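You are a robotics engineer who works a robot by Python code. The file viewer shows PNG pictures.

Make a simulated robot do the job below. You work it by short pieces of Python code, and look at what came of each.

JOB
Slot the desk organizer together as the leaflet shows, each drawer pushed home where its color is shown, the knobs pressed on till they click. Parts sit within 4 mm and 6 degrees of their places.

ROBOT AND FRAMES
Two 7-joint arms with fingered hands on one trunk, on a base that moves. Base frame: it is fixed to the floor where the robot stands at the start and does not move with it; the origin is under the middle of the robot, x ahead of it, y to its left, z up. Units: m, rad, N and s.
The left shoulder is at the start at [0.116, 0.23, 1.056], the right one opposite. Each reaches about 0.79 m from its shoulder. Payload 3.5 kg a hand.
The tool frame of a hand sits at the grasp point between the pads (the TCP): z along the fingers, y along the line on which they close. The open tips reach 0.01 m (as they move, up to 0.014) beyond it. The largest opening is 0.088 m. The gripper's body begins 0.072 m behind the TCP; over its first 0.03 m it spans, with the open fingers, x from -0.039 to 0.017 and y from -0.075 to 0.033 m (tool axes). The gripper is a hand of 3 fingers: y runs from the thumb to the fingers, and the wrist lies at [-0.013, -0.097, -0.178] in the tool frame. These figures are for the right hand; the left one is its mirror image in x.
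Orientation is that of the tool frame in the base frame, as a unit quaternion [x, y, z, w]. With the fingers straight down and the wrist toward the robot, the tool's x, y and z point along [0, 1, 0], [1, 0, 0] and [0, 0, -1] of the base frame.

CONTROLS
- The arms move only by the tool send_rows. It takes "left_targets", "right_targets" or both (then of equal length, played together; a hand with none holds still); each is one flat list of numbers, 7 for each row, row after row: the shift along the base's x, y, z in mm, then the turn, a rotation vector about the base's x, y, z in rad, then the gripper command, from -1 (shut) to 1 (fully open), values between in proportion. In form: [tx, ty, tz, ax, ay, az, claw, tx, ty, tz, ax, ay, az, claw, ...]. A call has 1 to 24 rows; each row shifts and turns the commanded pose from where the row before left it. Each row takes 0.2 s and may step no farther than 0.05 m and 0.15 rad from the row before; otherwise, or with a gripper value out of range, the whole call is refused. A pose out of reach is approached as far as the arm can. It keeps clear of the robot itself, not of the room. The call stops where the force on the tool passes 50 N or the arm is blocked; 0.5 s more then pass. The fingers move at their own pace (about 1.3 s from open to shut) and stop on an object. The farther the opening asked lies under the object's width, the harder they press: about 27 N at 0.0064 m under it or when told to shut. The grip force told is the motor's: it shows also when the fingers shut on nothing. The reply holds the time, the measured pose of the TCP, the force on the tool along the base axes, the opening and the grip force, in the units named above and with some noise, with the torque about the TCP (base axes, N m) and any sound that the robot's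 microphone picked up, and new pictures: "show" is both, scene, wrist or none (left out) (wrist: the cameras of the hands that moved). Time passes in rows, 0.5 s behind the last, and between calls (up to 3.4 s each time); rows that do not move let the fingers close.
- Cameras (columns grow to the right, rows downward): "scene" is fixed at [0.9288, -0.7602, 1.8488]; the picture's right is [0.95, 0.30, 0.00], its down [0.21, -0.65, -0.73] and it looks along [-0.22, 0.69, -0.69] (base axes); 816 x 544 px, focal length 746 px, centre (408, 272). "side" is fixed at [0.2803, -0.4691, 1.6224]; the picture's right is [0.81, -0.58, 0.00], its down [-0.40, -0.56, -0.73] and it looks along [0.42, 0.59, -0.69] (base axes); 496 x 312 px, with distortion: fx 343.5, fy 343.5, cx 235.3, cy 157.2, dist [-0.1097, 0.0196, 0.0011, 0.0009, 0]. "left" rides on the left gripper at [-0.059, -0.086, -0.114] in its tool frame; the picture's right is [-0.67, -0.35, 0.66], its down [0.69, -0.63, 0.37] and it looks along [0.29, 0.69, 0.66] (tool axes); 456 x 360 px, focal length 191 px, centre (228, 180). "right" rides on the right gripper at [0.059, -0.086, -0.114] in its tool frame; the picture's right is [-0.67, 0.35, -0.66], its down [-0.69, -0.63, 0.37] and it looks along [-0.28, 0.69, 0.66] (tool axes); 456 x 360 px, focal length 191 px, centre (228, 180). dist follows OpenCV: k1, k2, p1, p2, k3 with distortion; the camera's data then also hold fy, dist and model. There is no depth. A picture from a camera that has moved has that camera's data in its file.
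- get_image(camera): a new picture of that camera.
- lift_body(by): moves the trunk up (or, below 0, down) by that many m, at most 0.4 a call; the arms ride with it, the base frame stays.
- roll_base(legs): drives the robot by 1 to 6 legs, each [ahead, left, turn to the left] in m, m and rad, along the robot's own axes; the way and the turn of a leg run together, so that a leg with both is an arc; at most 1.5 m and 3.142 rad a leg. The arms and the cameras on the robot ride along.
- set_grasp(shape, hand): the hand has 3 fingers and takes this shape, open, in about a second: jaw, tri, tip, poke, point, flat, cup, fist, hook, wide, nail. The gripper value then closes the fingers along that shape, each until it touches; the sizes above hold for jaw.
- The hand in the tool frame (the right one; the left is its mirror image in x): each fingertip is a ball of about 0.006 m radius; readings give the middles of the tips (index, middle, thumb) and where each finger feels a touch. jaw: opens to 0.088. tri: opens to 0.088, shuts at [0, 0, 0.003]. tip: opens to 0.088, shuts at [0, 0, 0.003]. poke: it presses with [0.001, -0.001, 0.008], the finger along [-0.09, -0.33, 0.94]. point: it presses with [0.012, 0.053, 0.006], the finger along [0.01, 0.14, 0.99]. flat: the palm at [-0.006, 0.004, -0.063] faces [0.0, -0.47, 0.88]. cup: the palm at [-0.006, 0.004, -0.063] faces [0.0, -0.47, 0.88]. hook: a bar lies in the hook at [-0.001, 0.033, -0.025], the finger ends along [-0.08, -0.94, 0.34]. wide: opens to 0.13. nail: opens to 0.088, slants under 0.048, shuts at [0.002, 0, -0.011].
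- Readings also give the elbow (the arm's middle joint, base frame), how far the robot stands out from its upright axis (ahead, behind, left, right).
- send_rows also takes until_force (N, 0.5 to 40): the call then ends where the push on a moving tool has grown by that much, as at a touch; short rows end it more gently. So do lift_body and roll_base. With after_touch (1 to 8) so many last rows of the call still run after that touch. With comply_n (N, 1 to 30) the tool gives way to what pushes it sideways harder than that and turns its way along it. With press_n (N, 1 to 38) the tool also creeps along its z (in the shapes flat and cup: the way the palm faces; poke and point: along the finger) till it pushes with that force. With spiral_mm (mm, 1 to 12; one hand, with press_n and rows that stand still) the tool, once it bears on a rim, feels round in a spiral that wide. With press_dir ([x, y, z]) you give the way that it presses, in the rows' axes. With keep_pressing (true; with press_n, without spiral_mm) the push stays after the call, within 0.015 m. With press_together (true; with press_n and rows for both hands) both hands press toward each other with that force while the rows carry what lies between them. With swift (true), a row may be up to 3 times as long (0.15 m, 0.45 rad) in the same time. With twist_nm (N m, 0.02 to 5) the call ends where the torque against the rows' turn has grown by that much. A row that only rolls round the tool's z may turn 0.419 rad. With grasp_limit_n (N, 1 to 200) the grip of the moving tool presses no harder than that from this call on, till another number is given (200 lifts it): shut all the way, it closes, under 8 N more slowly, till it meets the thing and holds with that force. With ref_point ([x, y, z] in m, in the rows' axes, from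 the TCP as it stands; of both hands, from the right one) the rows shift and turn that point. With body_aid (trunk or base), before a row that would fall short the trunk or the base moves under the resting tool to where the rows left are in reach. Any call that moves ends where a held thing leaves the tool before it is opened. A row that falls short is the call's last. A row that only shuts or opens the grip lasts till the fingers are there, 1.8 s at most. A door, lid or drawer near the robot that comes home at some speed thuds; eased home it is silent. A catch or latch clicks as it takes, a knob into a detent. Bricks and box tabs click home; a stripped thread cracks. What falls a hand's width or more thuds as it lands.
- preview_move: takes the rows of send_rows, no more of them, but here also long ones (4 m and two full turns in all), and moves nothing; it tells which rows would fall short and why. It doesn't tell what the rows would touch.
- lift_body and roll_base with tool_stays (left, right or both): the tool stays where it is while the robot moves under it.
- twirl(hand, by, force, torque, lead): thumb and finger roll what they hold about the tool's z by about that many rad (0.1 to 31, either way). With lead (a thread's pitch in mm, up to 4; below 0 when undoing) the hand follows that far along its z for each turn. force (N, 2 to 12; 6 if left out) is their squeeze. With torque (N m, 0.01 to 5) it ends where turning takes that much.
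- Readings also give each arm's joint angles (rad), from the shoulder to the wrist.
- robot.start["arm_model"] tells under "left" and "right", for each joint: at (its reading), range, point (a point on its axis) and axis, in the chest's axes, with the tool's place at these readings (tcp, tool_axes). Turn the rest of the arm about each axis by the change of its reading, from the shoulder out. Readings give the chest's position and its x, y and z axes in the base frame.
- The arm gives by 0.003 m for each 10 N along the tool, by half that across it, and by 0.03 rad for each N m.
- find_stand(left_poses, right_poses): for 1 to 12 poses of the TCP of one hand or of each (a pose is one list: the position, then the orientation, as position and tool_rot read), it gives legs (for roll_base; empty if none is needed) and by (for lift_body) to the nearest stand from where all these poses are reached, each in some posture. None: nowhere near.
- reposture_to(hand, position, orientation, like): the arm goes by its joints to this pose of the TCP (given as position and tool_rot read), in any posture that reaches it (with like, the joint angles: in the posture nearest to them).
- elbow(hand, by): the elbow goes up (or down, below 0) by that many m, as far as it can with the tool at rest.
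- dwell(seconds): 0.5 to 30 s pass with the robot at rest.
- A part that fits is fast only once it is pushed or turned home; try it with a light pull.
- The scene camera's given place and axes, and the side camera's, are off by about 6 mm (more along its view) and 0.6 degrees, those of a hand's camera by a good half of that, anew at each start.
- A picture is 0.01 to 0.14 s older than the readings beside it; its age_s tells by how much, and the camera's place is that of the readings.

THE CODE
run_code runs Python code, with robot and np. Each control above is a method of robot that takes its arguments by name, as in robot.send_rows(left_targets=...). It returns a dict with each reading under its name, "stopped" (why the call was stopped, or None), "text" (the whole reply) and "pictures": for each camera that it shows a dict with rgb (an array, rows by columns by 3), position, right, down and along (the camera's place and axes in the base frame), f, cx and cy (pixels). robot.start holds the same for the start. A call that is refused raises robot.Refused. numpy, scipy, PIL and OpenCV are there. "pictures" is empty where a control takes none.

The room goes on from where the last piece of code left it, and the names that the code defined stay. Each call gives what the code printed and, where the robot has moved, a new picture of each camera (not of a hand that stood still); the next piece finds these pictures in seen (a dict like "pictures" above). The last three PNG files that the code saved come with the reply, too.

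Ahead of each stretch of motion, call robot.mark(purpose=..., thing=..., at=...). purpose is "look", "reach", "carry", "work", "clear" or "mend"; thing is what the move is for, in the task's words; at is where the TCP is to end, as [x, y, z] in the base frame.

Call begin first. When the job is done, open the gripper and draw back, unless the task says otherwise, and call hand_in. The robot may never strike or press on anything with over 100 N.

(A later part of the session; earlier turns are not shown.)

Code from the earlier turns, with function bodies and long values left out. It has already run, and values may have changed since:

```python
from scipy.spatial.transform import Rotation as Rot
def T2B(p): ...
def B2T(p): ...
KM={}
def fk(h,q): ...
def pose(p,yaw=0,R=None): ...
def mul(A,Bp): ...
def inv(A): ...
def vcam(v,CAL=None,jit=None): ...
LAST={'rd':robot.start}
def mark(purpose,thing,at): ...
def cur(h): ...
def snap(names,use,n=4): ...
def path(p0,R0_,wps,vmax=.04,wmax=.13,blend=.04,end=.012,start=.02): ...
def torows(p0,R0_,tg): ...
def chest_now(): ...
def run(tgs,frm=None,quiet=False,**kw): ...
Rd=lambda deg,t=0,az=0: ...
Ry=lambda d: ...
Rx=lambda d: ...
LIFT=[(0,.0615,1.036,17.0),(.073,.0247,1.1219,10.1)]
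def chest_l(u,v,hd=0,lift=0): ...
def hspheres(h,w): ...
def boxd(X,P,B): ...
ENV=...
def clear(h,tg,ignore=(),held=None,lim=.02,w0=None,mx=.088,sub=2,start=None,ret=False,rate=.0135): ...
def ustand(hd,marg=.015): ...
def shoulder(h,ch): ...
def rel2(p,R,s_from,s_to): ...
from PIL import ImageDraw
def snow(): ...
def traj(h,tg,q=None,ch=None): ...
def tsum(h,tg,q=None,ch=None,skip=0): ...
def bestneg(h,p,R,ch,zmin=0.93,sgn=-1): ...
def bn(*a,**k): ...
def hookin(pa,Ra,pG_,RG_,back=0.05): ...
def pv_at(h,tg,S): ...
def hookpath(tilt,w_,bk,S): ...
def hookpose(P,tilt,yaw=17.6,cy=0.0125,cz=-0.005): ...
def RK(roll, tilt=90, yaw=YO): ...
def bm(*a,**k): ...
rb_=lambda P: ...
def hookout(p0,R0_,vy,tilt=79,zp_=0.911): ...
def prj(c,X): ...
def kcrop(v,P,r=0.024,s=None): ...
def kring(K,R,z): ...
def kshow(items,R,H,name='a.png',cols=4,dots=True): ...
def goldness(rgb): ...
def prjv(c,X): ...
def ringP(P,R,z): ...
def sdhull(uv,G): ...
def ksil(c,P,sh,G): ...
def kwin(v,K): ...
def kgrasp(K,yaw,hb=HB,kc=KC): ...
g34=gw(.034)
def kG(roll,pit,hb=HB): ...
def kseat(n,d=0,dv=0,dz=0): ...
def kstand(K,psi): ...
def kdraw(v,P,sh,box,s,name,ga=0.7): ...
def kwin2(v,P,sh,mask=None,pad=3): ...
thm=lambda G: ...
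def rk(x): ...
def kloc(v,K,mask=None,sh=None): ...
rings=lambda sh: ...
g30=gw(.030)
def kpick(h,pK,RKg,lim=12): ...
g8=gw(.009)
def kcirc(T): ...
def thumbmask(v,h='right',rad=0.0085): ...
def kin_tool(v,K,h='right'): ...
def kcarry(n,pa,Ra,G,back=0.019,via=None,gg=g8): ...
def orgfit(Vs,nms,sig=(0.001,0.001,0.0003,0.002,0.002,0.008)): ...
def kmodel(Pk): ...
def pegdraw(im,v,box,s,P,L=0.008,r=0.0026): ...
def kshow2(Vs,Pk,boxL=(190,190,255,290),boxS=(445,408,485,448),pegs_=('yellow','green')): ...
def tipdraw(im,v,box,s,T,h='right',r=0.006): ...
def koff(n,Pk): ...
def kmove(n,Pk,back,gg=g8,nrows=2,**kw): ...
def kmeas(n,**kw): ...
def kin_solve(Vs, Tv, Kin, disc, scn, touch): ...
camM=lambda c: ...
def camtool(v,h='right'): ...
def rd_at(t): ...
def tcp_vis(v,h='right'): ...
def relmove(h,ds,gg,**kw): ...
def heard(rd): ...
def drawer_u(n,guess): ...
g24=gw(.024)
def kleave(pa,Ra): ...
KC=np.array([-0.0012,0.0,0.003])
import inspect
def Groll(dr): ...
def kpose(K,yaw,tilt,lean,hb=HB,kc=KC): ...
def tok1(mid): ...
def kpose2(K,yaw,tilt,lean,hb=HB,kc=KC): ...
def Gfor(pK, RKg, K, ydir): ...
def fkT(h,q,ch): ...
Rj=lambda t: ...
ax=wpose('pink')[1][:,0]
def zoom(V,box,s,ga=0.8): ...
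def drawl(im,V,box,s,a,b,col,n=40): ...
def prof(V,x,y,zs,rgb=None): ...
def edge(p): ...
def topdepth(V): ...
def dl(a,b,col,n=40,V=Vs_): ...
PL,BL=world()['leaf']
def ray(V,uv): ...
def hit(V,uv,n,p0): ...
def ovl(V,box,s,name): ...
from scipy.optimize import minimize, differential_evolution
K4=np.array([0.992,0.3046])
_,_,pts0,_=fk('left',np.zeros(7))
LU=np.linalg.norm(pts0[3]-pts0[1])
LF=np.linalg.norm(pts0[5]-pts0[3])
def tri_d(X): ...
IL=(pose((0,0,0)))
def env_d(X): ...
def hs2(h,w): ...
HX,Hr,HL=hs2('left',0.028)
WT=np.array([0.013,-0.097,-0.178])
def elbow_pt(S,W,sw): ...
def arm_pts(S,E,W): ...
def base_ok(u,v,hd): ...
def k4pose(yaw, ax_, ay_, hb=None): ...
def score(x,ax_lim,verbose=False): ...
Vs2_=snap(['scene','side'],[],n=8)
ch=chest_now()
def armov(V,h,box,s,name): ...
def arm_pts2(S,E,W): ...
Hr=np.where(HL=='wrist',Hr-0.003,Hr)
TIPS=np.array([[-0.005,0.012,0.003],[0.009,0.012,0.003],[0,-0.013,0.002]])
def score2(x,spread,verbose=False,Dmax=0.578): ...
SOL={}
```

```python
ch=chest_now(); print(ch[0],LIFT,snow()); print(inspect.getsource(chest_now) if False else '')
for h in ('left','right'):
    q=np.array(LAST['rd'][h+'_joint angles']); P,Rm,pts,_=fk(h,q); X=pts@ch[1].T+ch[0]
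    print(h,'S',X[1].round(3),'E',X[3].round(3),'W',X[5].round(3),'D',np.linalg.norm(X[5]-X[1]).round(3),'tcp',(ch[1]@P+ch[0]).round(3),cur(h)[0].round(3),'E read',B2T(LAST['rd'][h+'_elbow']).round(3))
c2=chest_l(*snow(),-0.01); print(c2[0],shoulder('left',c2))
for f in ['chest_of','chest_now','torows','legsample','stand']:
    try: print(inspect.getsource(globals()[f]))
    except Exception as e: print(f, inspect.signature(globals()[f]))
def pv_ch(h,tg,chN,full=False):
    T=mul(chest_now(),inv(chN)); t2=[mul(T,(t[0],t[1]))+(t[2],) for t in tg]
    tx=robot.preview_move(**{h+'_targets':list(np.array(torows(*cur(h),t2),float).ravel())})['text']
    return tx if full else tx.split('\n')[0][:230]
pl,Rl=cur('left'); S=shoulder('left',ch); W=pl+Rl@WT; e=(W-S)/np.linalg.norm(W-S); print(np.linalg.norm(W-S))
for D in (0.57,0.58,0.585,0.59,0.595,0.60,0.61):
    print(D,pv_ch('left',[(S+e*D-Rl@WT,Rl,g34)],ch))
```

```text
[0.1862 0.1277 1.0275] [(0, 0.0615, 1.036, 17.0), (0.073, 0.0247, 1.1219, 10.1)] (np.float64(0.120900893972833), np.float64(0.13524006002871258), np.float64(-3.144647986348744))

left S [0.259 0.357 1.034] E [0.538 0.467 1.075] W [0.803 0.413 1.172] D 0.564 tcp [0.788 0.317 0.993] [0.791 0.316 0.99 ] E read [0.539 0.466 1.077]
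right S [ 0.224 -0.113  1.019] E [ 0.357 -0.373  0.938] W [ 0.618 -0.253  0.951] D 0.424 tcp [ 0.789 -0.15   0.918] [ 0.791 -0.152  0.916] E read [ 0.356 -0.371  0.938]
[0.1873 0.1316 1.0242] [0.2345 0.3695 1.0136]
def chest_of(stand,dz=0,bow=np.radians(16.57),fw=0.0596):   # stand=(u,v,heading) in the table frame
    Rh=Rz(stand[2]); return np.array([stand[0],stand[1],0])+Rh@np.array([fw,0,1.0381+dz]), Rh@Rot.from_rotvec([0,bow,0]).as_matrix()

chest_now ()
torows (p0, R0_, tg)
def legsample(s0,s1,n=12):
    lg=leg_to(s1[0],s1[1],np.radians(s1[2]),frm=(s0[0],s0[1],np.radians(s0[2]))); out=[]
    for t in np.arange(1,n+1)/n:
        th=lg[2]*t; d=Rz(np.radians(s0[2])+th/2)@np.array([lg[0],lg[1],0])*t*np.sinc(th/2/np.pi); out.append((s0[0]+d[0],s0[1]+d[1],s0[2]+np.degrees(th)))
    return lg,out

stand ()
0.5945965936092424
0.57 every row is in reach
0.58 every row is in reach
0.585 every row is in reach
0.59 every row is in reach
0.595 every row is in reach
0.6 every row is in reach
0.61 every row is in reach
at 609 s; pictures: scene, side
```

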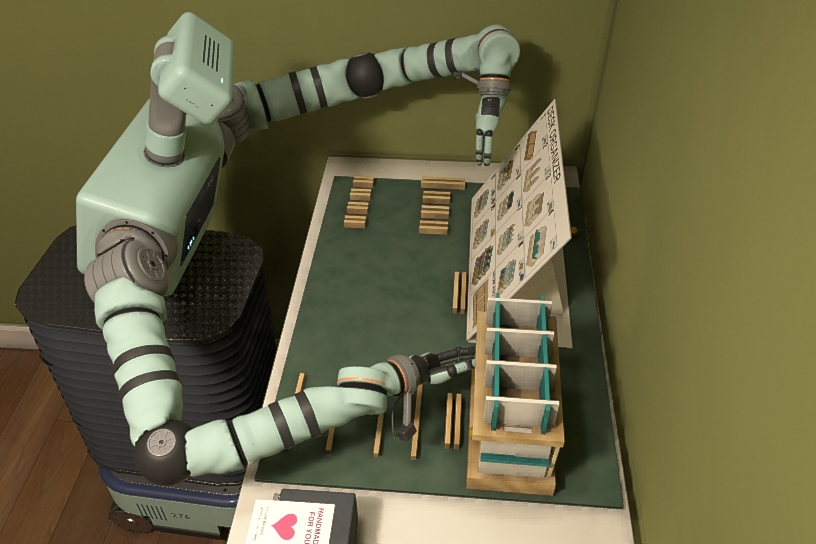

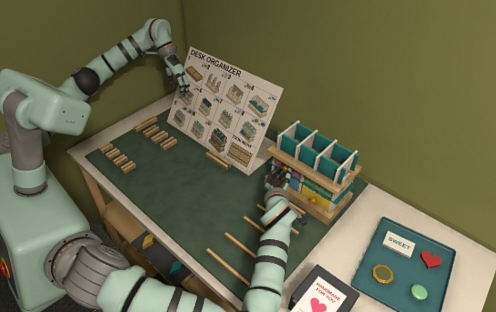

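```python
import time
def ikq(h,p,R,ch,q3,q0):
    # IK with the upper arm's roll (q3) given
    Pc=ch[1].T@(p-ch[0]); Rc=ch[1].T@R; q=np.array(q0,float); q[2]=q3; idx=[0,1,3,4,5,6]
    for it in range(25):
        P,Rm,pts,axs=fk(h,q); e=np.r_[Pc-P,Rot.from_matrix(Rc@Rm.T).as_rotvec()]
        if np.abs(e).max()<2e-5: break
        J=np.vstack([np.cross(axs,P-pts).T,axs.T])[:,idx]; dq=np.linalg.solve(J.T@J+1e-6*np.eye(6),J.T@e); q[idx]+=dq*min(1,0.4/np.abs(dq).max()); q[3]=max(q[3],0.0)
    return q,np.linalg.norm(e[:3])+0.1*np.linalg.norm(e[3:])
_,_,pts0,axs0=fk('left',np.zeros(7)); print(axs0.round(2))
def armX(h,q,ch):
    P,Rm,pts,axs=fk(h,q); X=pts@ch[1].T+ch[0]; A=axs@ch[1].T
    U1=X[2]+A[2]*((X[3]-X[2])@A[2]); F0=X[4]+A[4]*((X[3]-X[4])@A[4])
    t=np.linspace(0,1,10)[:,None]; t2=np.linspace(0.1,1,24)[:,None]
    return np.vstack([X[1]+(U1-X[1])*t,[X[3]],F0+(X[5]-F0)*t2,[X[5]]]),np.r_[np.linspace(0.06,0.046,10),0.048,np.full(24,0.037),0.045],X
def k4pose2(yaw,ax_,ay_,K=None,hmin=0.0064):
    K=K4 if K is None else K
    p,R,hb=k4pose(yaw,ax_,ay_,hb=0.009); p=p+np.r_[K-K4,0]
    tips=np.array([[-0.005,0.012,0.003],[0.009,0.012,0.003],[0,-0.0185,0.0015]]); dz=max(0,0.8107+hmin-(tips@R.T+p)[:,2].min())
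    return p+[0,0,dz],R,hb+dz
def score3(x,spread,verbose=False,q4min=0.45):
    yaw,ax_,ay_,v0,hd,lift,q3=x; u0=ustand(hd,0.012); ch=chest_l(u0,v0,hd,lift)
    p,R,hb=k4pose2(yaw,ax_,ay_); q,err=ikq('left',p,R,ch,q3,[2.0,0.8,-1,0.7,-1.8,1.6,1.6])
    XA,rA,X=armX('left',q,ch); XH=HX@R.T+p; hts=(TIPS@R.T+p)[:,2]-0.8107; lim=KM['left']['lim']; mg=np.minimum(q-lim[:,0],lim[:,1]-q); mg4=np.delete(mg,3).min()
    dA={k:(d-rA).min() for k,d in env_d(XA).items()}; dH=env_d(XH); tipm=HX[:,2]>-0.015
    dHs={k:(d-Hr)[~tipm if k=='table' else slice(None)].min() for k,d in dH.items()}; dHs['foot']+=0.004; dHs['table']+=0.005
    m=min(min(dA.values()),dA['lwall']-0.005,dA['table']-0.005,min(dHs.values()),base_ok(u0,v0,hd)[1]-0.005,0.572-X[1][1]-0.10)-5*err-0.1*max(0,q4min-q[3])-0.2*max(0,0.25-mg4)-10*max(0,hts.max()-spread)
    if verbose: print('yaw %.0f a(%.2f %.2f) hb %.1f tips %s stand (%.3f %.3f %.0f) lift %.3f'%(yaw,ax_,ay_,hb*1e3,np.round(hts*1e3,1),u0,v0,hd,lift),'q',q.round(2),'W',X[5].round(3),'E',X[3].round(3),'S',X[1].round(3),'\n    arm',{k:round(float(v)*1e3) for k,v in dA.items() if v<0.04},'hand',{k:round(float(v)*1e3) for k,v in dHs.items() if v<0.04})
    return m
t=time.time(); score3([-58,0.08,-0.24,0.26,-26,-0.1,-0.8],0.013,True); print(time.time()-t)
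SOL={}
for sp,lmin,hmin in ((0.0125,-0.11,-60),(0.0135,-0.11,-60),(0.0135,-0.07,-60),(0.0135,-0.11,-10)):
    s=differential_evolution(lambda x:-score3(x,sp),[(-100,-30),(-0.3,0.3),(-0.35,-0.1),(0.15,0.32),(hmin,5),(lmin,0.0),(-1.8,0.3)],seed=2,maxiter=40,popsize=9,tol=1e-3,polish=False)
    print(sp,'best %.1f'%(-s.fun*1e3),round(time.time()-t)); score3(s.x,sp,True); SOL[sp,lmin,hmin]=s.x
```

```text
[[ 0.   -0.96 -0.3 ]
 [ 1.    0.    0.  ]
 [-0.   -0.    1.  ]
 [-0.   -1.   -0.  ]
 [-0.   -0.    1.  ]
 [-0.   -0.87  0.5 ]
 [-0.   -0.    1.  ]]
yaw -58 a(0.08 -0.24) hb 9.3 tips [12.7 11.5  7.2] stand (0.133 0.260 -26) lift -0.100 q [ 1.6   1.31 -0.8   0.88 -1.48  1.29  2.08] W [0.94  0.434 0.971] E [0.668 0.511 0.92 ] S [0.389 0.396 0.912] 
    arm {'leaf': 23, 'lwall': -10} hand {'leaf': 13, 'strut': 10, 'foot': 9, 'bwall': 15, 'table': 20}
0.01078486442565918
0.0125 best 17.5 35
yaw -84 a(-0.14 -0.20) hb 9.0 tips [10.5 12.5  7.2] stand (0.135 0.253 -24) lift -0.106 q [ 1.9   1.2  -1.24  0.56 -1.23  1.55  1.33] W [0.965 0.433 0.977] E [0.681 0.467 0.944] S [0.39  0.394 0.909] 
    arm {'leaf': 18, 'bwall': 34, 'lwall': 32} hand {'leaf': 36, 'strut': 18, 'foot': 18, 'bwall': 33, 'table': 20}
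0.0135 best 18.4 77
yaw -85 a(-0.13 -0.23) hb 9.4 tips [11.3 13.2  7.2] stand (0.134 0.250 -25) lift -0.109 q [ 1.85  1.19 -1.06  0.49 -1.37  1.66  1.26] W [0.969 0.439 0.973] E [0.685 0.456 0.933] S [0.392 0.386 0.904] 
    arm {'leaf': 21, 'bwall': 29, 'table': 38} hand {'strut': 19, 'foot': 18, 'bwall': 29, 'table': 20}
0.0135 best 16.4 118
yaw -80 a(-0.15 -0.23) hb 9.4 tips [11.2 13.3  7.2] stand (0.133 0.250 -26) lift -0.067 q [ 1.65  1.14 -0.96  0.5  -1.36  1.48  1.33] W [0.955 0.436 0.973] E [0.669 0.459 0.956] S [0.374 0.393 0.955] 
    arm {'leaf': 17} hand {'leaf': 31, 'strut': 16, 'foot': 16, 'bwall': 34, 'table': 20}
0.0135 best 15.7 158
yaw -78 a(-0.14 -0.24) hb 9.5 tips [11.4 13.4  7.2] stand (0.159 0.234 -9) lift -0.110 q [ 2.04  0.85 -1.35  0.48 -1.12  1.41  1.45] W [0.951 0.436 0.973] E [0.668 0.477 0.943] S [0.371 0.434 0.908] 
    arm {'leaf': 20, 'lwall': 21} hand {'leaf': 28, 'strut': 16, 'foot': 16, 'bwall': 33, 'table': 20}
at 609 s; pictures: none, as the robot has not moved
```

```python
def opt4(hd,lift,sp=0.0133,x0=(-80,-0.14,-0.22,0.24,-1.0)):
    f=lambda y:-score3([y[0]*100,y[1],y[2],y[3],hd,lift,y[4]*3],sp)
    best=None
    for y0 in ([x0[0]/100,x0[1],x0[2],x0[3],x0[4]/3],[-0.62,0.0,-0.22,0.22,-0.4]):
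        y0=np.array(y0); s=minimize(f,y0,method='Nelder-Mead',options=dict(maxfev=420,initial_simplex=np.vstack([y0,y0+np.diag([0.08,0.06,0.03,0.015,0.08])])))
        if best is None or s.fun<best.fun: best=s
    y=best.x; x=[y[0]*100,y[1],y[2],y[3],hd,lift,y[4]*3]; print(hd,lift,'best %.1f'%(-best.fun*1e3)); score3(x,sp,True); return x
for hd,lift in ((-3,-0.01),(-25,-0.01),(-38,-0.01),(-3,-0.06),(-12,-0.06),(-3,-0.11),(0,-0.11)):
    SOL[hd,lift]=opt4(hd,lift)
```

```text
-3 -0.01 best -23.4
yaw -40 a(0.02 -0.27) hb 9.9 tips [13.3 13.   7.4] stand (0.173 0.190 -3) lift -0.010 q [ 1.69  0.61 -1.27  0.45 -1.19  0.81  2.18] W [0.893 0.407 0.968] E [0.61  0.449 0.998] S [0.311 0.416 1.028] 
    arm {'leaf': -23} hand {'leaf': -23, 'strut': 3, 'foot': 5, 'bwall': 13, 'table': 19}
-25 -0.01 best 9.4
yaw -59 a(-0.00 -0.27) hb 10.0 tips [13.3 13.3  7.4] stand (0.134 0.260 -25) lift -0.010 q [ 1.5   0.99 -1.06  0.45 -1.14  1.1   1.71] W [0.929 0.433 0.968] E [0.644 0.464 0.993] S [0.346 0.42  1.024] 
    arm {'leaf': 9, 'lwall': 34} hand {'leaf': 10, 'strut': 10, 'foot': 9, 'bwall': 19, 'table': 19}
-38 -0.01 best 11.4
yaw -65 a(-0.00 -0.27) hb 10.0 tips [13.2 13.3  7.4] stand (0.124 0.246 -38) lift -0.010 q [ 1.28  1.32 -1.09  0.48 -0.88  1.26  1.45] W [0.942 0.439 0.968] E [0.657 0.439 1.001] S [0.366 0.357 1.021] 
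    arm {'leaf': 11} hand {'leaf': 17, 'strut': 13, 'foot': 11, 'bwall': 22, 'table': 19}
-3 -0.06 best 6.5
yaw -56 a(-0.00 -0.27) hb 10.0 tips [13.3 13.3  7.4] stand (0.173 0.215 -3) lift -0.060 q [ 1.83  0.64 -1.05  0.45 -1.39  1.14  1.89] W [0.922 0.429 0.968] E [0.637 0.471 0.959] S [0.336 0.44  0.967] 
    arm {'leaf': 7, 'lwall': 28} hand {'leaf': 7, 'strut': 9, 'foot': 8, 'bwall': 18, 'table': 19}
-12 -0.06 best 11.6
yaw -66 a(-0.07 -0.25) hb 9.7 tips [12.3 13.3  7.3] stand (0.154 0.237 -12) lift -0.060 q [ 1.82  0.82 -1.23  0.45 -1.16  1.22  1.64] W [0.936 0.432 0.971] E [0.651 0.47  0.968] S [0.351 0.434 0.967] 
    arm {'leaf': 12, 'lwall': 28} hand {'leaf': 15, 'strut': 13, 'foot': 12, 'bwall': 24, 'table': 20}
-3 -0.11 best 14.2
yaw -74 a(-0.14 -0.23) hb 9.4 tips [11.3 13.3  7.2] stand (0.173 0.230 -3) lift -0.110 q [ 1.97  0.64 -0.75  0.45 -1.78  1.49  1.57] W [0.943 0.432 0.973] E [0.663 0.474 0.922] S [0.362 0.452 0.906] 
    arm {'leaf': 15, 'lwall': 27, 'table': 38} hand {'leaf': 21, 'strut': 14, 'foot': 14, 'bwall': 30, 'table': 20}
0 -0.11 best 13.3
yaw -72 a(-0.14 -0.23) hb 9.4 tips [11.4 13.3  7.2] stand (0.180 0.225 0) lift -0.110 q [ 2.03  0.61 -1.02  0.45 -1.51  1.37  1.63] W [0.938 0.43  0.973] E [0.658 0.479 0.931] S [0.357 0.456 0.907] 
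    arm {'leaf': 13, 'lwall': 19} hand {'leaf': 18, 'strut': 13, 'foot': 13, 'bwall': 29, 'table': 20}
at 609 s; pictures: none, as the robot has not moved
```

```python
pa,Ra=cur('right')
p1=pa-ax*0.0009
t0_=[(p1,Ra,g8),(p1,Ra,g24),(p1,Ra,g24)]
Rpark=Ry(25)@Ra
tg=t0_+path(p1,Ra,[(p1-ax*0.022,Ra,g24),(p1+[-0.055,0,0.02],Ry(4)@Ra,g24),(np.array([0.68,-0.14,1.05]),Rpark,g34)],vmax=0.045,wmax=0.12,blend=0.02,start=0.01,end=0.015)
print(len(tg)); clear('right',tg); s,qe=tsum('right',tg); print(s); print(pv_at('right',tg,snow()))
SF=(0.136,0.250,-23); LF_=-0.10
# after the bow
pe_=tg[-1][0]+[0,0,-0.09]; ch2=chest_l(*snow(),LF_); Q,err,E=traj('right',[(tg[-1][0]+[0,0,-0.09*t],Rpark,g34) for t in (0.5,1,1)],qe,ch2); print(Q[-1].round(2),err,E[-1].round(3))
print(rel2(pe_,Rpark,snow(),SF)[0],rel2(E[-1],Rpark,snow(),SF)[0], base_ok(*SF))
```

```text
10
right clear: shelf 4.8(idx@2), pink 5.5(idx@0), top 6.4(thumb@2), blue 13.4(idx@2)
margin 0.47 (q4@7) min|q6| 0.31 maxstep 0.22 err 0.2 elz 0.94 end [1.2, 1.7, -0.5, 2.0, -1.4, 0.9, 0.9]
ok
[ 1.09  2.05 -0.31  2.12 -0.9   0.71  0.7 ] [0. 0. 0.] [ 0.29  -0.383  1.034]
[ 0.5684 -0.1988  0.96  ] [ 0.1189 -0.2952  1.0344] (np.float64(0.012440451736657032), np.float64(0.02767864153636246))
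at 609 s; pictures: scene, side
```

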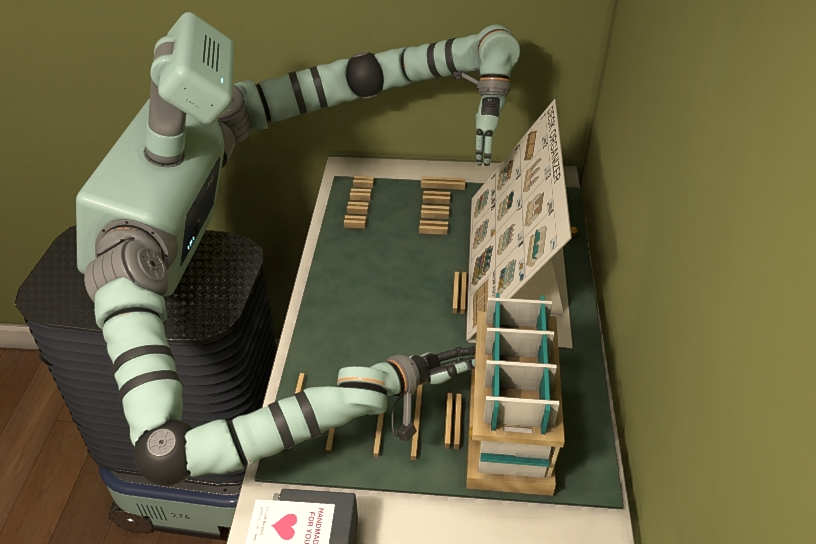

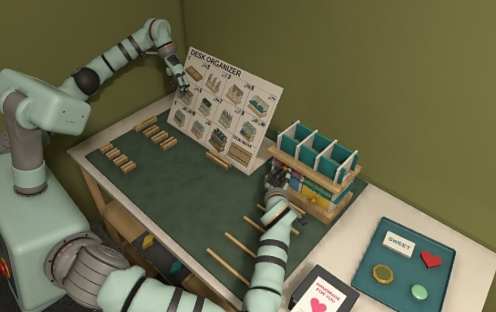

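```python
mark('clear','pink drawer knob',tg[-1][0])
rd=run({'right':tg}); print(heard(rd))
```

```text
right p [ 0.6799 -0.1382  1.0486] y [-0.278  0.809 -0.519] z [ 0.955  0.173 -0.242] F [ 0.2 -0.4  0.2] M [ 0.04  0.   -0.02] w 0.0324 gf 0.0
   q [ 1.18  1.69 -0.49  2.04 -1.36  0.89  0.87] el [ 0.302 -0.396  1.081] tips [[0.0054, 0.0224, 0.0032], [-0.0097, 0.0233, 0.004], [-0.001, -0.0237, 0.0027]]
  > right joints allow a turn about the tool's z of: [4.014, -2.094]
   err mm [-0.1  1.8 -1.4] deg [-0.34 -0.13 -0.04]
[]
at 612 s; pictures: scene, right, side
```

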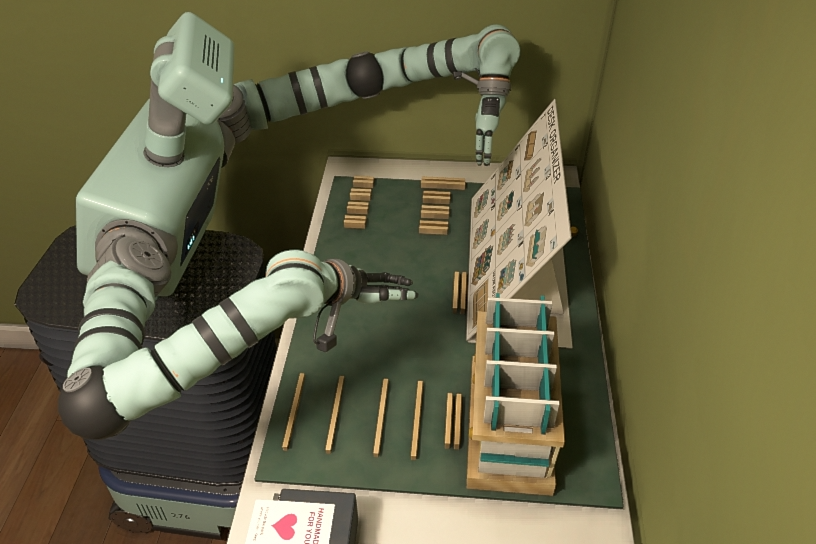

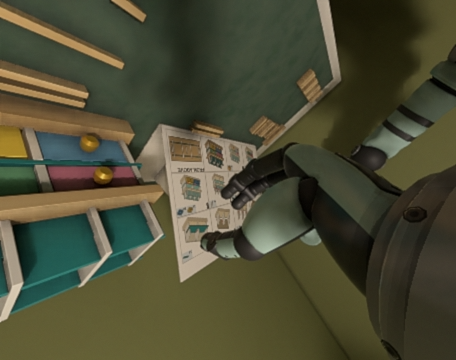

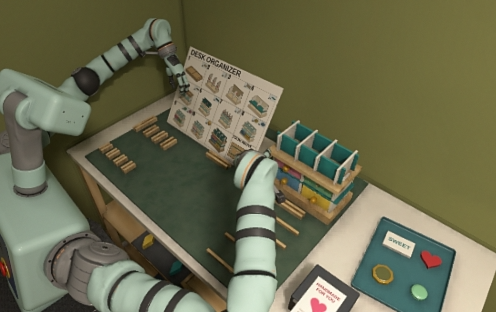

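```python
def rowchk(h,tg,q,ch,w=0.030,pr=True):
    Q,err,E=traj(h,tg,q,ch); X_,r_,L_=hs2(h,w); r_=np.where(L_=='wrist',r_-0.003,r_); out=[]; lim=KM[h]['lim']
    for i,(t,qq) in enumerate(zip(tg,Q)):
        XA,rA,X=armX(h,qq,ch); dA={k:(d-rA).min() for k,d in env_d(XA).items()}; dH={k:(d-r_).min() for k,d in env_d(X_@t[1].T+t[0]).items()}
        out.append(min(min(dA.values()),min(v for k,v in dH.items() if k!='table')))
        if pr: print(i,t[0].round(3),qq.round(2),'E',X[3][1:].round(3),'e%.0f'%(err[i]*1e3),'A',{k:round(float(v)*1e3) for k,v in dA.items() if v<0.035},'H',{k:round(float(v)*1e3) for k,v in dH.items() if v<0.035})
    return Q,np.array(out)
SF=(0.136,0.250,-23); LF_=-0.10; chF=chest_l(*SF,LF_)
pl,Rl=cur('left'); q=np.array(LAST['rd']['left_joint angles'])
for lf in np.linspace(-0.01,LF_,5)[1:]:
    Q,_=rowchk('left',[(pl,Rl,g34)],q,chest_l(*snow(),lf)); q=Q[-1]
qL=q; p0,R0=rel2(pl,Rl,snow(),SF); rowchk('left',[(p0,R0,g34)],qL,chF)
pK,RK,hb=k4pose2(-83,-0.13,-0.21); print(pK,RK.round(2),hb)
def wp(vw,zw,yaw,lam,tilt,q4=0.55,ch=None):
    ch=ch or chF; R=Ry(-tilt)@Rx(-lam)@Rd(yaw); u=0.88
    for it in range(6):
        qq,e=ikq('left',np.array([u,vw,zw])-R@WT,R,ch,-1.1,[2.0,1.0,-1.1,0.8,-1.5,1.7,1.4]); S=(fk('left',qq)[2]@ch[1].T+ch[0])[1]
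        Dt=np.sqrt(LU**2+LF**2+2*LU*LF*np.cos(q4+0.2)) if False else 0.59*np.cos((q4-0.2)/2)
        u=S[0]+np.sqrt(Dt**2-(vw-S[1])**2-(zw-S[2])**2)
    return np.array([u,vw,zw])-R@WT,R,g30
print((Ry(-8)@Rx(-12)@Rd(-83)).round(2))
wps=[wp(0.42,1.195,-97,-10,0,0.7),wp(0.492,1.16,-88,-22,2,0.55),wp(0.495,1.09,-86,-22,4,0.5),wp(0.485,1.04,-85,-10,6,0.5),(pK+[-0.006,0.035,0.028],Rx(4)@RK,g30),(pK+[-0.002,0.008,0.022],RK,g30)]
tg=path(p0,R0,wps,vmax=0.035,wmax=0.10,blend=0.03,start=0.015,end=0.01)+[(pK,RK,g30)]
Q,cl=rowchk('left',tg,qL,chF)
```

```text
0 [0.791 0.316 0.99 ] [ 1.89  0.94 -0.86  0.81 -1.93  2.16  1.31] E [0.47  1.057] e0 A {'lwall': 32} H {}
0 [0.791 0.316 0.99 ] [ 1.98  0.97 -0.87  0.83 -1.94  2.22  1.32] E [0.472 1.042] e0 A {'lwall': 30} H {}
0 [0.791 0.316 0.99 ] [ 2.07  1.   -0.89  0.84 -1.96  2.28  1.32] E [0.472 1.029] e0 A {'lwall': 30} H {}
0 [0.791 0.316 0.99 ] [ 2.17  1.02 -0.91  0.83 -1.98  2.34  1.3 ] E [0.47  1.017] e0 A {'lwall': 32} H {}
0 [0.828 0.192 0.99 ] [ 2.17  1.02 -0.91  0.83 -1.98  2.34  1.3 ] E [0.413 1.017] e0 A {} H {'leaf': 31}
[0.9904 0.305  0.8225] [[ 0.98  0.11  0.15]
 [ 0.13 -0.97 -0.19]
 [ 0.13  0.21 -0.97]] 0.009
[[ 0.99  0.09  0.14]
 [ 0.12 -0.97 -0.21]
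 [ 0.11  0.22 -0.97]]
0 [0.831 0.207 0.991] [ 2.18  1.05 -0.93  0.83 -1.99  2.36  1.29] E [0.421 1.018] e0 A {} H {'leaf': 29}
1 [0.836 0.235 0.993] [ 2.19  1.1  -0.96  0.84 -2.01  2.4   1.26] E [0.437 1.022] e0 A {} H {'leaf': 26}
2 [0.843 0.269 0.996] [ 2.21  1.16 -1.02  0.83 -2.04  2.44  1.22] E [0.453 1.028] e0 A {} H {'leaf': 23, 'strut': 32}
3 [0.85  0.302 0.999] [ 2.25  1.21 -1.09  0.8  -2.08  2.49  1.15] E [0.466 1.034] e0 A {'lwall': 34} H {'leaf': 17, 'strut': 23}
4 [0.857 0.335 1.001] [ 2.29  1.25 -1.17  0.75 -2.13  2.54  1.07] E [0.476 1.041] e0 A {'lwall': 24} H {'leaf': 11, 'strut': 13}
5 [0.866 0.367 0.998] [ 2.32  1.28 -1.24  0.71 -2.18  2.57  1.  ] E [0.483 1.045] e0 A {'lwall': 17} H {'leaf': 0, 'strut': 14}
6 [0.877 0.397 0.987] [ 2.32  1.3  -1.29  0.68 -2.22  2.56  0.95] E [0.49  1.044] e0 A {'lwall': 10} H {'leaf': -9, 'strut': 26}
7 [0.888 0.427 0.975] [ 2.31  1.32 -1.33  0.64 -2.25  2.53  0.91] E [0.495 1.041] e0 A {'lwall': 5} H {'leaf': -10}
8 [0.9   0.454 0.961] [ 2.29  1.33 -1.34  0.59 -2.28  2.48  0.89] E [0.497 1.037] e0 A {'lwall': 3} H {'leaf': 0}
9 [0.914 0.468 0.939] [ 2.23  1.33 -1.31  0.56 -2.26  2.39  0.93] E [0.498 1.026] e0 A {'lwall': 2} H {'leaf': 17, 'lwall': 35}
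10 [0.93 0.47 0.91] [ 2.14  1.31 -1.23  0.54 -2.22  2.27  0.98] E [0.496 1.01 ] e0 A {'lwall': 4} H {'lwall': 33}
11 [0.944 0.461 0.885] [ 2.06  1.28 -1.16  0.52 -2.16  2.17  1.04] E [0.492 0.995] e0 A {'lwall': 8} H {'lwall': 34}
12 [0.955 0.441 0.865] [ 1.98  1.26 -1.06  0.51 -2.08  2.08  1.1 ] E [0.489 0.981] e0 A {'lwall': 11} H {}
13 [0.964 0.417 0.852] [ 1.92  1.23 -0.98  0.5  -2.    2.    1.15] E [0.484 0.97 ] e0 A {'lwall': 16} H {'foot': 26, 'table': 28}
14 [0.971 0.392 0.849] [ 1.89  1.2  -0.91  0.48 -1.94  1.94  1.19] E [0.477 0.962] e0 A {'lwall': 23} H {'strut': 30, 'foot': 24, 'table': 27}
15 [0.978 0.367 0.85 ] [ 1.87  1.16 -0.84  0.47 -1.88  1.88  1.22] E [0.47  0.956] e0 A {'lwall': 30} H {'strut': 20, 'foot': 27, 'table': 29}
16 [0.983 0.341 0.849] [ 1.85  1.13 -0.77  0.45 -1.82  1.82  1.25] E [0.462 0.949] e0 A {'leaf': 32} H {'leaf': 33, 'strut': 20, 'foot': 26, 'table': 26}
17 [0.987 0.322 0.847] [ 1.83  1.1  -0.73  0.44 -1.79  1.78  1.28] E [0.456 0.944] e0 A {'leaf': 24} H {'leaf': 29, 'strut': 24, 'foot': 25, 'table': 23}
18 [0.988 0.313 0.844] [ 1.83  1.08 -0.72  0.44 -1.77  1.76  1.29] E [0.452 0.941] e0 A {'leaf': 19} H {'leaf': 28, 'strut': 24, 'foot': 23, 'table': 20}
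19 [0.99  0.305 0.822] [ 1.77  1.07 -0.69  0.47 -1.75  1.7   1.31] E [0.452 0.927] e0 A {'leaf': 16, 'bwall': 33} H {'strut': 19, 'foot': 13, 'bwall': 33, 'table': -2}
at 612 s; pictures: none, as the robot has not moved
```

```python
x=opt4(-29,-0.10,sp=0.0127)
SF=(ustand(-29,0.012),0.240,-29); chF=chest_l(*SF,LF_); print(SF,base_ok(*SF))
p0,R0=rel2(pl,Rl,snow(),SF)
pK,RK,hb=k4pose2(-82,-0.13,-0.21)
def arc_in(ch):
    return [wp(0.41,1.225,-97,-17,-5,0.58,ch),wp(0.482,1.205,-88,-25,-4,0.46,ch),wp(0.485,1.10,-86,-24,3,0.45,ch),wp(0.478,1.045,-84,-10,6,0.45,ch),(pK+[-0.008,0.035,0.03],Rx(4)@RK,g30),(pK+[-0.003,0.008,0.022],RK,g30)]
tg=path(p0,R0,arc_in(chF),vmax=0.04,wmax=0.10,blend=0.03,start=0.015,end=0.01)+[(pK,RK,g30)]
Q,cl=rowchk('left',tg,qL,chF)
print(pv_ch('left',tg[:24],chF))
```

```text
-29 -0.1 best 18.0
yaw -84 a(-0.14 -0.21) hb 9.1 tips [10.7 12.7  7.1] stand (0.130 0.247 -29) lift -0.100 q [ 1.76  1.32 -1.1   0.57 -1.27  1.59  1.28] W [0.965 0.436 0.976] E [0.681 0.457 0.942] S [0.393 0.368 0.915] 
    arm {'leaf': 18, 'bwall': 33} hand {'leaf': 38, 'strut': 18, 'foot': 18, 'bwall': 33, 'table': 20}
(np.float64(0.12996407785411074), 0.24, -29) (np.float64(0.01200000000000001), np.float64(0.030082558549255345))
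0 [0.813 0.125 0.992] [ 2.18  1.05 -0.93  0.84 -1.99  2.37  1.3 ] E [0.356 1.019] e0 A {} H {}
1 [0.817 0.155 0.997] [ 2.19  1.12 -0.96  0.87 -2.    2.42  1.28] E [0.375 1.023] e0 A {} H {}
2 [0.822 0.194 1.003] [ 2.22  1.2  -1.03  0.88 -2.04  2.5   1.22] E [0.397 1.031] e0 A {} H {}
3 [0.826 0.233 1.009] [ 2.28  1.27 -1.13  0.87 -2.09  2.59  1.14] E [0.416 1.04 ] e0 A {} H {}
4 [0.831 0.272 1.015] [ 2.36  1.32 -1.27  0.83 -2.15  2.69  1.02] E [0.431 1.051] e0 A {} H {}
5 [0.836 0.312 1.021] [ 2.46  1.36 -1.46  0.77 -2.23  2.8   0.85] E [0.442 1.063] e0 A {} H {}
6 [0.84  0.351 1.026] [ 2.64  1.36 -1.84  0.67 -2.12  2.81  0.72] E [0.445 1.083] e0 A {} H {}
7 [0.847 0.389 1.024] [ 2.73  1.35 -2.1   0.58 -2.07  2.81  0.62] E [0.446 1.091] e0 A {} H {'leaf': 29}
8 [0.856 0.427 1.015] [ 2.73  1.38 -2.15  0.54 -2.11  2.78  0.58] E [0.454 1.087] e0 A {} H {'leaf': 16}
9 [0.868 0.458 1.001] [ 2.69  1.4  -2.13  0.5  -2.13  2.7   0.6 ] E [0.46  1.079] e0 A {} H {'leaf': 7}
10 [0.886 0.469 0.975] [ 2.58  1.44 -1.99  0.51 -2.07  2.53  0.73] E [0.466 1.063] e0 A {} H {'leaf': 12}
11 [0.909 0.468 0.942] [ 2.44  1.45 -1.86  0.52 -1.98  2.35  0.86] E [0.468 1.045] e0 A {'lwall': 33} H {'leaf': 15}
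12 [0.931 0.467 0.91 ] [ 2.31  1.44 -1.77  0.49 -1.88  2.19  0.94] E [0.464 1.027] e0 A {} H {}
13 [0.947 0.454 0.886] [ 2.21  1.42 -1.68  0.47 -1.77  2.08  0.99] E [0.46  1.013] e0 A {} H {}
14 [0.959 0.432 0.869] [ 2.12  1.41 -1.59  0.46 -1.65  1.98  1.06] E [0.459 1.   ] e0 A {} H {}
15 [0.969 0.41  0.856] [ 2.05  1.4  -1.51  0.47 -1.54  1.9   1.11] E [0.459 0.989] e0 A {} H {'foot': 29, 'table': 32}
16 [0.974 0.386 0.853] [ 2.    1.4  -1.43  0.51 -1.45  1.82  1.17] E [0.462 0.982] e0 A {} H {'strut': 28, 'foot': 28, 'table': 31}
17 [0.978 0.362 0.853] [ 1.94  1.41 -1.36  0.55 -1.35  1.74  1.23] E [0.465 0.976] e0 A {} H {'strut': 21, 'foot': 30, 'table': 32}
18 [0.982 0.34  0.851] [ 1.9   1.4  -1.3   0.58 -1.27  1.67  1.27] E [0.465 0.969] e0 A {'leaf': 30} H {'leaf': 29, 'strut': 20, 'foot': 27, 'table': 28}
19 [0.986 0.322 0.847] [ 1.86  1.39 -1.27  0.59 -1.21  1.62  1.3 ] E [0.462 0.963] e0 A {'leaf': 24} H {'leaf': 25, 'strut': 24, 'foot': 24, 'table': 23}
20 [0.987 0.313 0.844] [ 1.85  1.37 -1.25  0.59 -1.19  1.6   1.31] E [0.46  0.959] e0 A {'leaf': 20} H {'leaf': 25, 'strut': 23, 'foot': 23, 'table': 20}
21 [0.99  0.305 0.822] [ 1.8   1.35 -1.23  0.6  -1.16  1.54  1.31] E [0.458 0.949] e0 A {'leaf': 16} H {'leaf': 34, 'strut': 19, 'foot': 13, 'bwall': 34, 'table': -2}
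every row is in reach
at 612 s; pictures: scene, side
```

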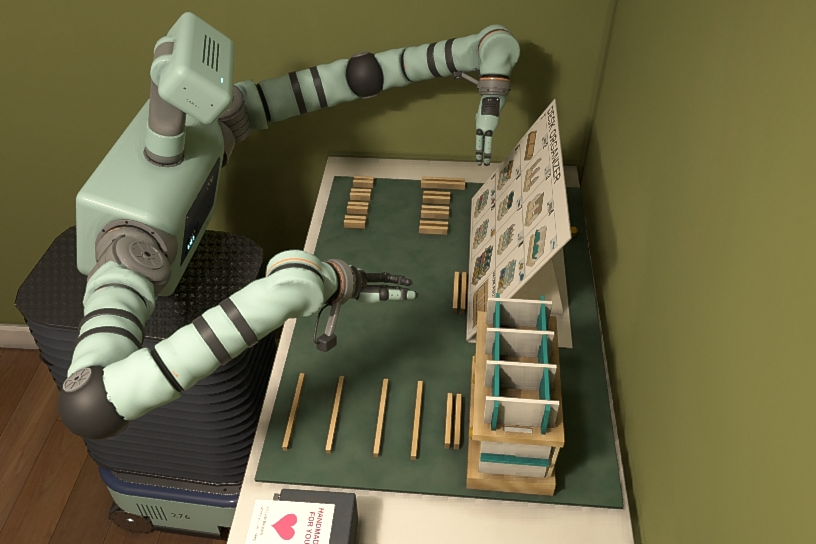

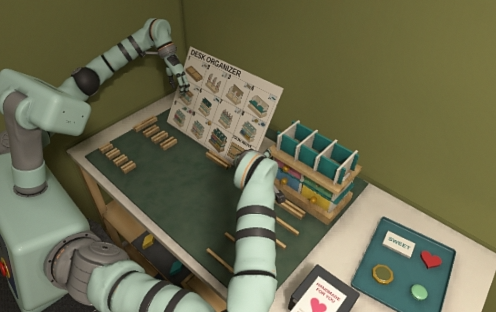

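```python
def brief(tg,q,ch,h='left'):
    Q,cl=rowchk(h,tg,q,ch,pr=False); print('n',len(tg),'clear',np.round(cl*1e3).astype(int).tolist(),'q6max %.2f q4min %.2f'%(Q[:,5].max(),Q[:,3].min()),'q3',Q[:,2].min().round(2),Q[-1].round(2)); return Q
def arc2(ch,a):
    return [wp(*w_,ch) for w_ in a]+[(pK+[-0.008,0.035,0.03],Rx(4)@RK,g30),(pK+[-0.003,0.008,0.022],RK,g30)]
for a in ([(0.41,1.20,-90,-14,2,0.80),(0.495,1.20,-78,-24,3,0.52),(0.498,1.10,-80,-24,6,0.48),(0.485,1.045,-84,-10,7,0.48)],
          [(0.42,1.20,-85,-16,2,0.82),(0.50,1.195,-70,-27,3,0.52),(0.50,1.10,-75,-25,6,0.48),(0.485,1.045,-82,-10,7,0.48)],
          [(0.43,1.19,-90,-20,0,0.85),(0.50,1.185,-85,-30,2,0.55),(0.50,1.10,-85,-27,6,0.48),(0.485,1.045,-83,-10,7,0.48)]):
    tg=path(p0,R0,arc2(chF,a),vmax=0.04,wmax=0.10,blend=0.02,start=0.015,end=0.01)+[(pK,RK,g30)]
    brief(tg,qL,chF)
Q,cl=rowchk('left',tg,qL,chF)
for i in (8,9,10,11):
    t=tg[i]; d=env_d(HX@t[1].T+t[0])['leaf']-Hr; print(i,HL[d.argmin()],HX[d.argmin()].round(3),(HX[d.argmin()]@t[1].T+t[0]).round(3))
```

```text
n 22 clear [41, 36, 31, 24, 15, 6, -3, -9, -8, 3, 22, 21, 26, 29, 32, 28, 29, 22, 20, 24, 20, 13] q6max 2.55 q4min 0.49 q3 -1.38 [ 1.62  1.28 -0.66  0.59 -1.65  1.68  1.34]
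n 23 clear [41, 36, 30, 23, 13, 4, -6, -9, -9, -5, 21, 21, 22, 27, 29, 31, 29, 29, 23, 20, 24, 20, 13] q6max 2.50 q4min 0.49 q3 -1.32 [ 1.62  1.27 -0.64  0.59 -1.67  1.69  1.34]
n 23 clear [41, 38, 33, 28, 20, 12, 4, -3, -9, 3, 16, 18, 21, 28, 31, 33, 28, 29, 22, 20, 24, 20, 13] q6max 2.64 q4min 0.49 q3 -1.53 [ 1.63  1.28 -0.69  0.59 -1.63  1.68  1.34]
0 [0.814 0.125 0.99 ] [ 2.17  1.06 -0.92  0.86 -1.98  2.35  1.31] E [0.357 1.017] e0 A {} H {}
1 [0.82  0.154 0.99 ] [ 2.16  1.13 -0.93  0.91 -2.    2.38  1.32] E [0.378 1.017] e0 A {} H {}
2 [0.827 0.192 0.99 ] [ 2.16  1.22 -0.97  0.95 -2.03  2.42  1.31] E [0.404 1.019] e0 A {} H {'leaf': 33}
3 [0.834 0.23  0.99 ] [ 2.17  1.3  -1.02  0.98 -2.06  2.46  1.28] E [0.427 1.023] e0 A {} H {'leaf': 28}
4 [0.841 0.269 0.99 ] [ 2.2   1.37 -1.08  0.98 -2.11  2.5   1.23] E [0.447 1.027] e0 A {} H {'leaf': 20, 'strut': 33}
5 [0.848 0.307 0.99 ] [ 2.23  1.43 -1.15  0.97 -2.16  2.54  1.17] E [0.464 1.031] e0 A {} H {'leaf': 12, 'strut': 24}
6 [0.855 0.346 0.99 ] [ 2.28  1.48 -1.23  0.94 -2.23  2.58  1.1 ] E [0.477 1.036] e0 A {'lwall': 25} H {'leaf': 4, 'strut': 9}
7 [0.862 0.384 0.99 ] [ 2.33  1.52 -1.32  0.88 -2.31  2.62  1.01] E [0.486 1.04 ] e0 A {'lwall': 16} H {'leaf': -3, 'strut': 17}
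8 [0.871 0.422 0.988] [ 2.39  1.53 -1.41  0.81 -2.39  2.64  0.91] E [0.49  1.044] e0 A {'lwall': 12} H {'leaf': -9}
9 [0.881 0.459 0.985] [ 2.43  1.53 -1.49  0.72 -2.46  2.63  0.81] E [0.49  1.047] e0 A {'lwall': 11} H {'leaf': 3}
10 [0.892 0.494 0.981] [ 2.44  1.52 -1.53  0.6  -2.5   2.58  0.73] E [0.485 1.049] e0 A {'lwall': 16} H {'leaf': 34, 'lwall': 34}
11 [0.91  0.501 0.956] [ 2.32  1.51 -1.43  0.57 -2.43  2.44  0.8 ] E [0.484 1.035] e0 A {'lwall': 18} H {'lwall': 27}
12 [0.931 0.497 0.923] [ 2.18  1.49 -1.32  0.54 -2.32  2.29  0.89] E [0.48  1.018] e0 A {'lwall': 21} H {'lwall': 27}
13 [0.948 0.487 0.895] [ 2.07  1.46 -1.24  0.49 -2.23  2.18  0.94] E [0.473 1.004] e0 A {'lwall': 28} H {'lwall': 28}
14 [0.957 0.464 0.88 ] [ 2.    1.43 -1.15  0.49 -2.13  2.11  1.  ] E [0.47  0.993] e0 A {'lwall': 31} H {'lwall': 33}
15 [0.965 0.44  0.866] [ 1.93  1.41 -1.07  0.49 -2.03  2.04  1.06] E [0.467 0.982] e0 A {'lwall': 33} H {}
16 [0.972 0.415 0.855] [ 1.86  1.39 -0.99  0.49 -1.94  1.98  1.12] E [0.465 0.971] e0 A {} H {'foot': 28, 'table': 31}
17 [0.976 0.39  0.853] [ 1.81  1.38 -0.91  0.52 -1.86  1.92  1.18] E [0.465 0.963] e0 A {} H {'strut': 32, 'foot': 29, 'table': 32}
18 [0.979 0.364 0.853] [ 1.76  1.37 -0.83  0.55 -1.78  1.86  1.24] E [0.465 0.955] e0 A {} H {'strut': 22, 'foot': 30, 'table': 32}
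19 [0.983 0.34  0.851] [ 1.71  1.35 -0.76  0.58 -1.71  1.8   1.28] E [0.463 0.946] e0 A {'leaf': 31} H {'leaf': 30, 'strut': 20, 'foot': 28, 'table': 28}
20 [0.986 0.322 0.847] [ 1.69  1.32 -0.72  0.58 -1.67  1.75  1.31] E [0.458 0.939] e0 A {'leaf': 24} H {'leaf': 25, 'strut': 24, 'foot': 24, 'table': 23}
21 [0.987 0.313 0.844] [ 1.68  1.3  -0.71  0.58 -1.65  1.73  1.33] E [0.455 0.935] e0 A {'leaf': 20} H {'leaf': 25, 'strut': 23, 'foot': 23, 'table': 20}
22 [0.99  0.305 0.822] [ 1.63  1.28 -0.69  0.59 -1.63  1.68  1.34] E [0.453 0.923] e0 A {'leaf': 16} H {'leaf': 34, 'strut': 19, 'foot': 13, 'bwall': 34, 'table': -2}
8 mid [ 0.009  0.035 -0.016] [0.881 0.383 0.99 ]
9 mid [ 0.012  0.034 -0.045] [0.894 0.409 1.011]
10 palm [ 0.01   0.017 -0.072] [0.902 0.445 1.036]
11 palm [-0.007  0.017 -0.072] [0.902 0.451 1.01 ]
at 612 s; pictures: none, as the robot has not moved
```

```python
from scipy.spatial.transform import Slerp
X_L,r_L,L_L=hs2('left',0.030); r_L=np.where(L_L=='wrist',r_L-0.003,r_L)
def wpose6(y): 
    R=Ry(-y[5])@Rx(-y[4])@Rd(y[3]); return np.array(y[:3])-R@WT,R
def qclear(p,R,q,ch):
    XA,rA,X=armX('left',q,ch); XX=np.vstack([XA,X_L@R.T+p]); rr=np.r_[rA,r_L]
    return min((boxd(XX,PL,BL)-rr).min(),(tri_d(XX)-rr).min(),(1.0435-XX[:,0]-rr).min(),(0.572-XX[:,1]-rr).min())
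W0=p0+R0@WT; print(W0,np.degrees(np.arctan2(R0[1,1],R0[0,1])))
yA=np.r_[W0,np.degrees(np.arctan2(R0[1,1],R0[0,1])),0,0]
pe_,Re_=pK+[-0.008,0.035,0.03],Rx(4)@RK; We=pe_+Re_@WT; yB=np.r_[We,-82,8,7]
def arccost(Y,verbose=False):
    Ys=np.vstack([yA,Y.reshape(-1,6),yB]); q=qL.copy(); c=0; cls=[]; q6=[]; q4=[]
    for a,b in zip(Ys,Ys[1:]):
        for t in (0.25,0.5,0.75,1.0):
            p,R=wpose6(a+(b-a)*t); q,e=ikq('left',p,R,chF,-1.2,q); d=qclear(p,R,q,chF); cls.append(d); q6.append(q[5]); q4.append(q[3])
            c+=(max(0,0.024-d)*100)**2+(e*300)**2+(max(0,q[5]-2.62)*8)**2+(max(0,0.47-q[3])*10)**2
    dY=np.diff(Ys,axis=0); c+=1.0*np.linalg.norm(dY[:,:3],axis=1).sum()+0.002*np.linalg.norm(dY[:,3:],axis=1).sum()
    if verbose: print(np.round(np.array(cls)*1e3).astype(int).tolist(),'q6 %.2f q4 %.2f'%(max(q6),min(q4)),'\n',np.round(Ys,3))
    return c
Y=np.array([[0.83,0.36,1.20,-90,-35,0],[0.85,0.47,1.22,-85,-35,5],[0.91,0.49,1.12,-84,-24,6],[0.94,0.48,1.05,-84,-10,7]]).ravel()
sg=np.tile([0.012,0.015,0.015,6,6,4],4)*1.0
rng=np.random.default_rng(0); t=time.time(); m=Y.copy(); best=(arccost(m),m.copy())
while time.time()-t<100:
    P_=m+sg*rng.standard_normal((24,len(m))); cs=np.array([arccost(y) for y in P_]); o=np.argsort(cs)[:6]; w_=np.log(6.5)-np.log(np.arange(1,7)); w_/=w_.sum()
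    sg=0.85*sg+0.15*np.sqrt(w_@(P_[o]-m)**2); m=w_@P_[o]
    if cs.min()<best[0]: best=(cs.min(),P_[cs.argmin()].copy())
print(best[0],arccost(m,True))
```

```text
[0.8677 0.1895 1.1684] -117.43943634419071
[51, 59, 62, 58, 44, 15, 5, 22, 26, 26, 29, 25, 28, 28, 25, 23, 23, 24, 16, 14] q6 2.73 q4 0.50 
 [[   0.868    0.189    1.168 -117.439    0.       0.   ]
 [   0.836    0.402    1.285 -101.801    1.05    13.289]
 [   0.878    0.504    1.213  -91.773  -29.408   13.826]
 [   0.923    0.456    1.13   -81.062  -37.082    5.581]
 [   0.931    0.49     1.094  -81.644  -16.514    2.523]
 [   0.955    0.459    1.015  -82.       8.       7.   ]]
8.582263047814566 8.29365104574222
at 612 s; pictures: none, as the robot has not moved
```

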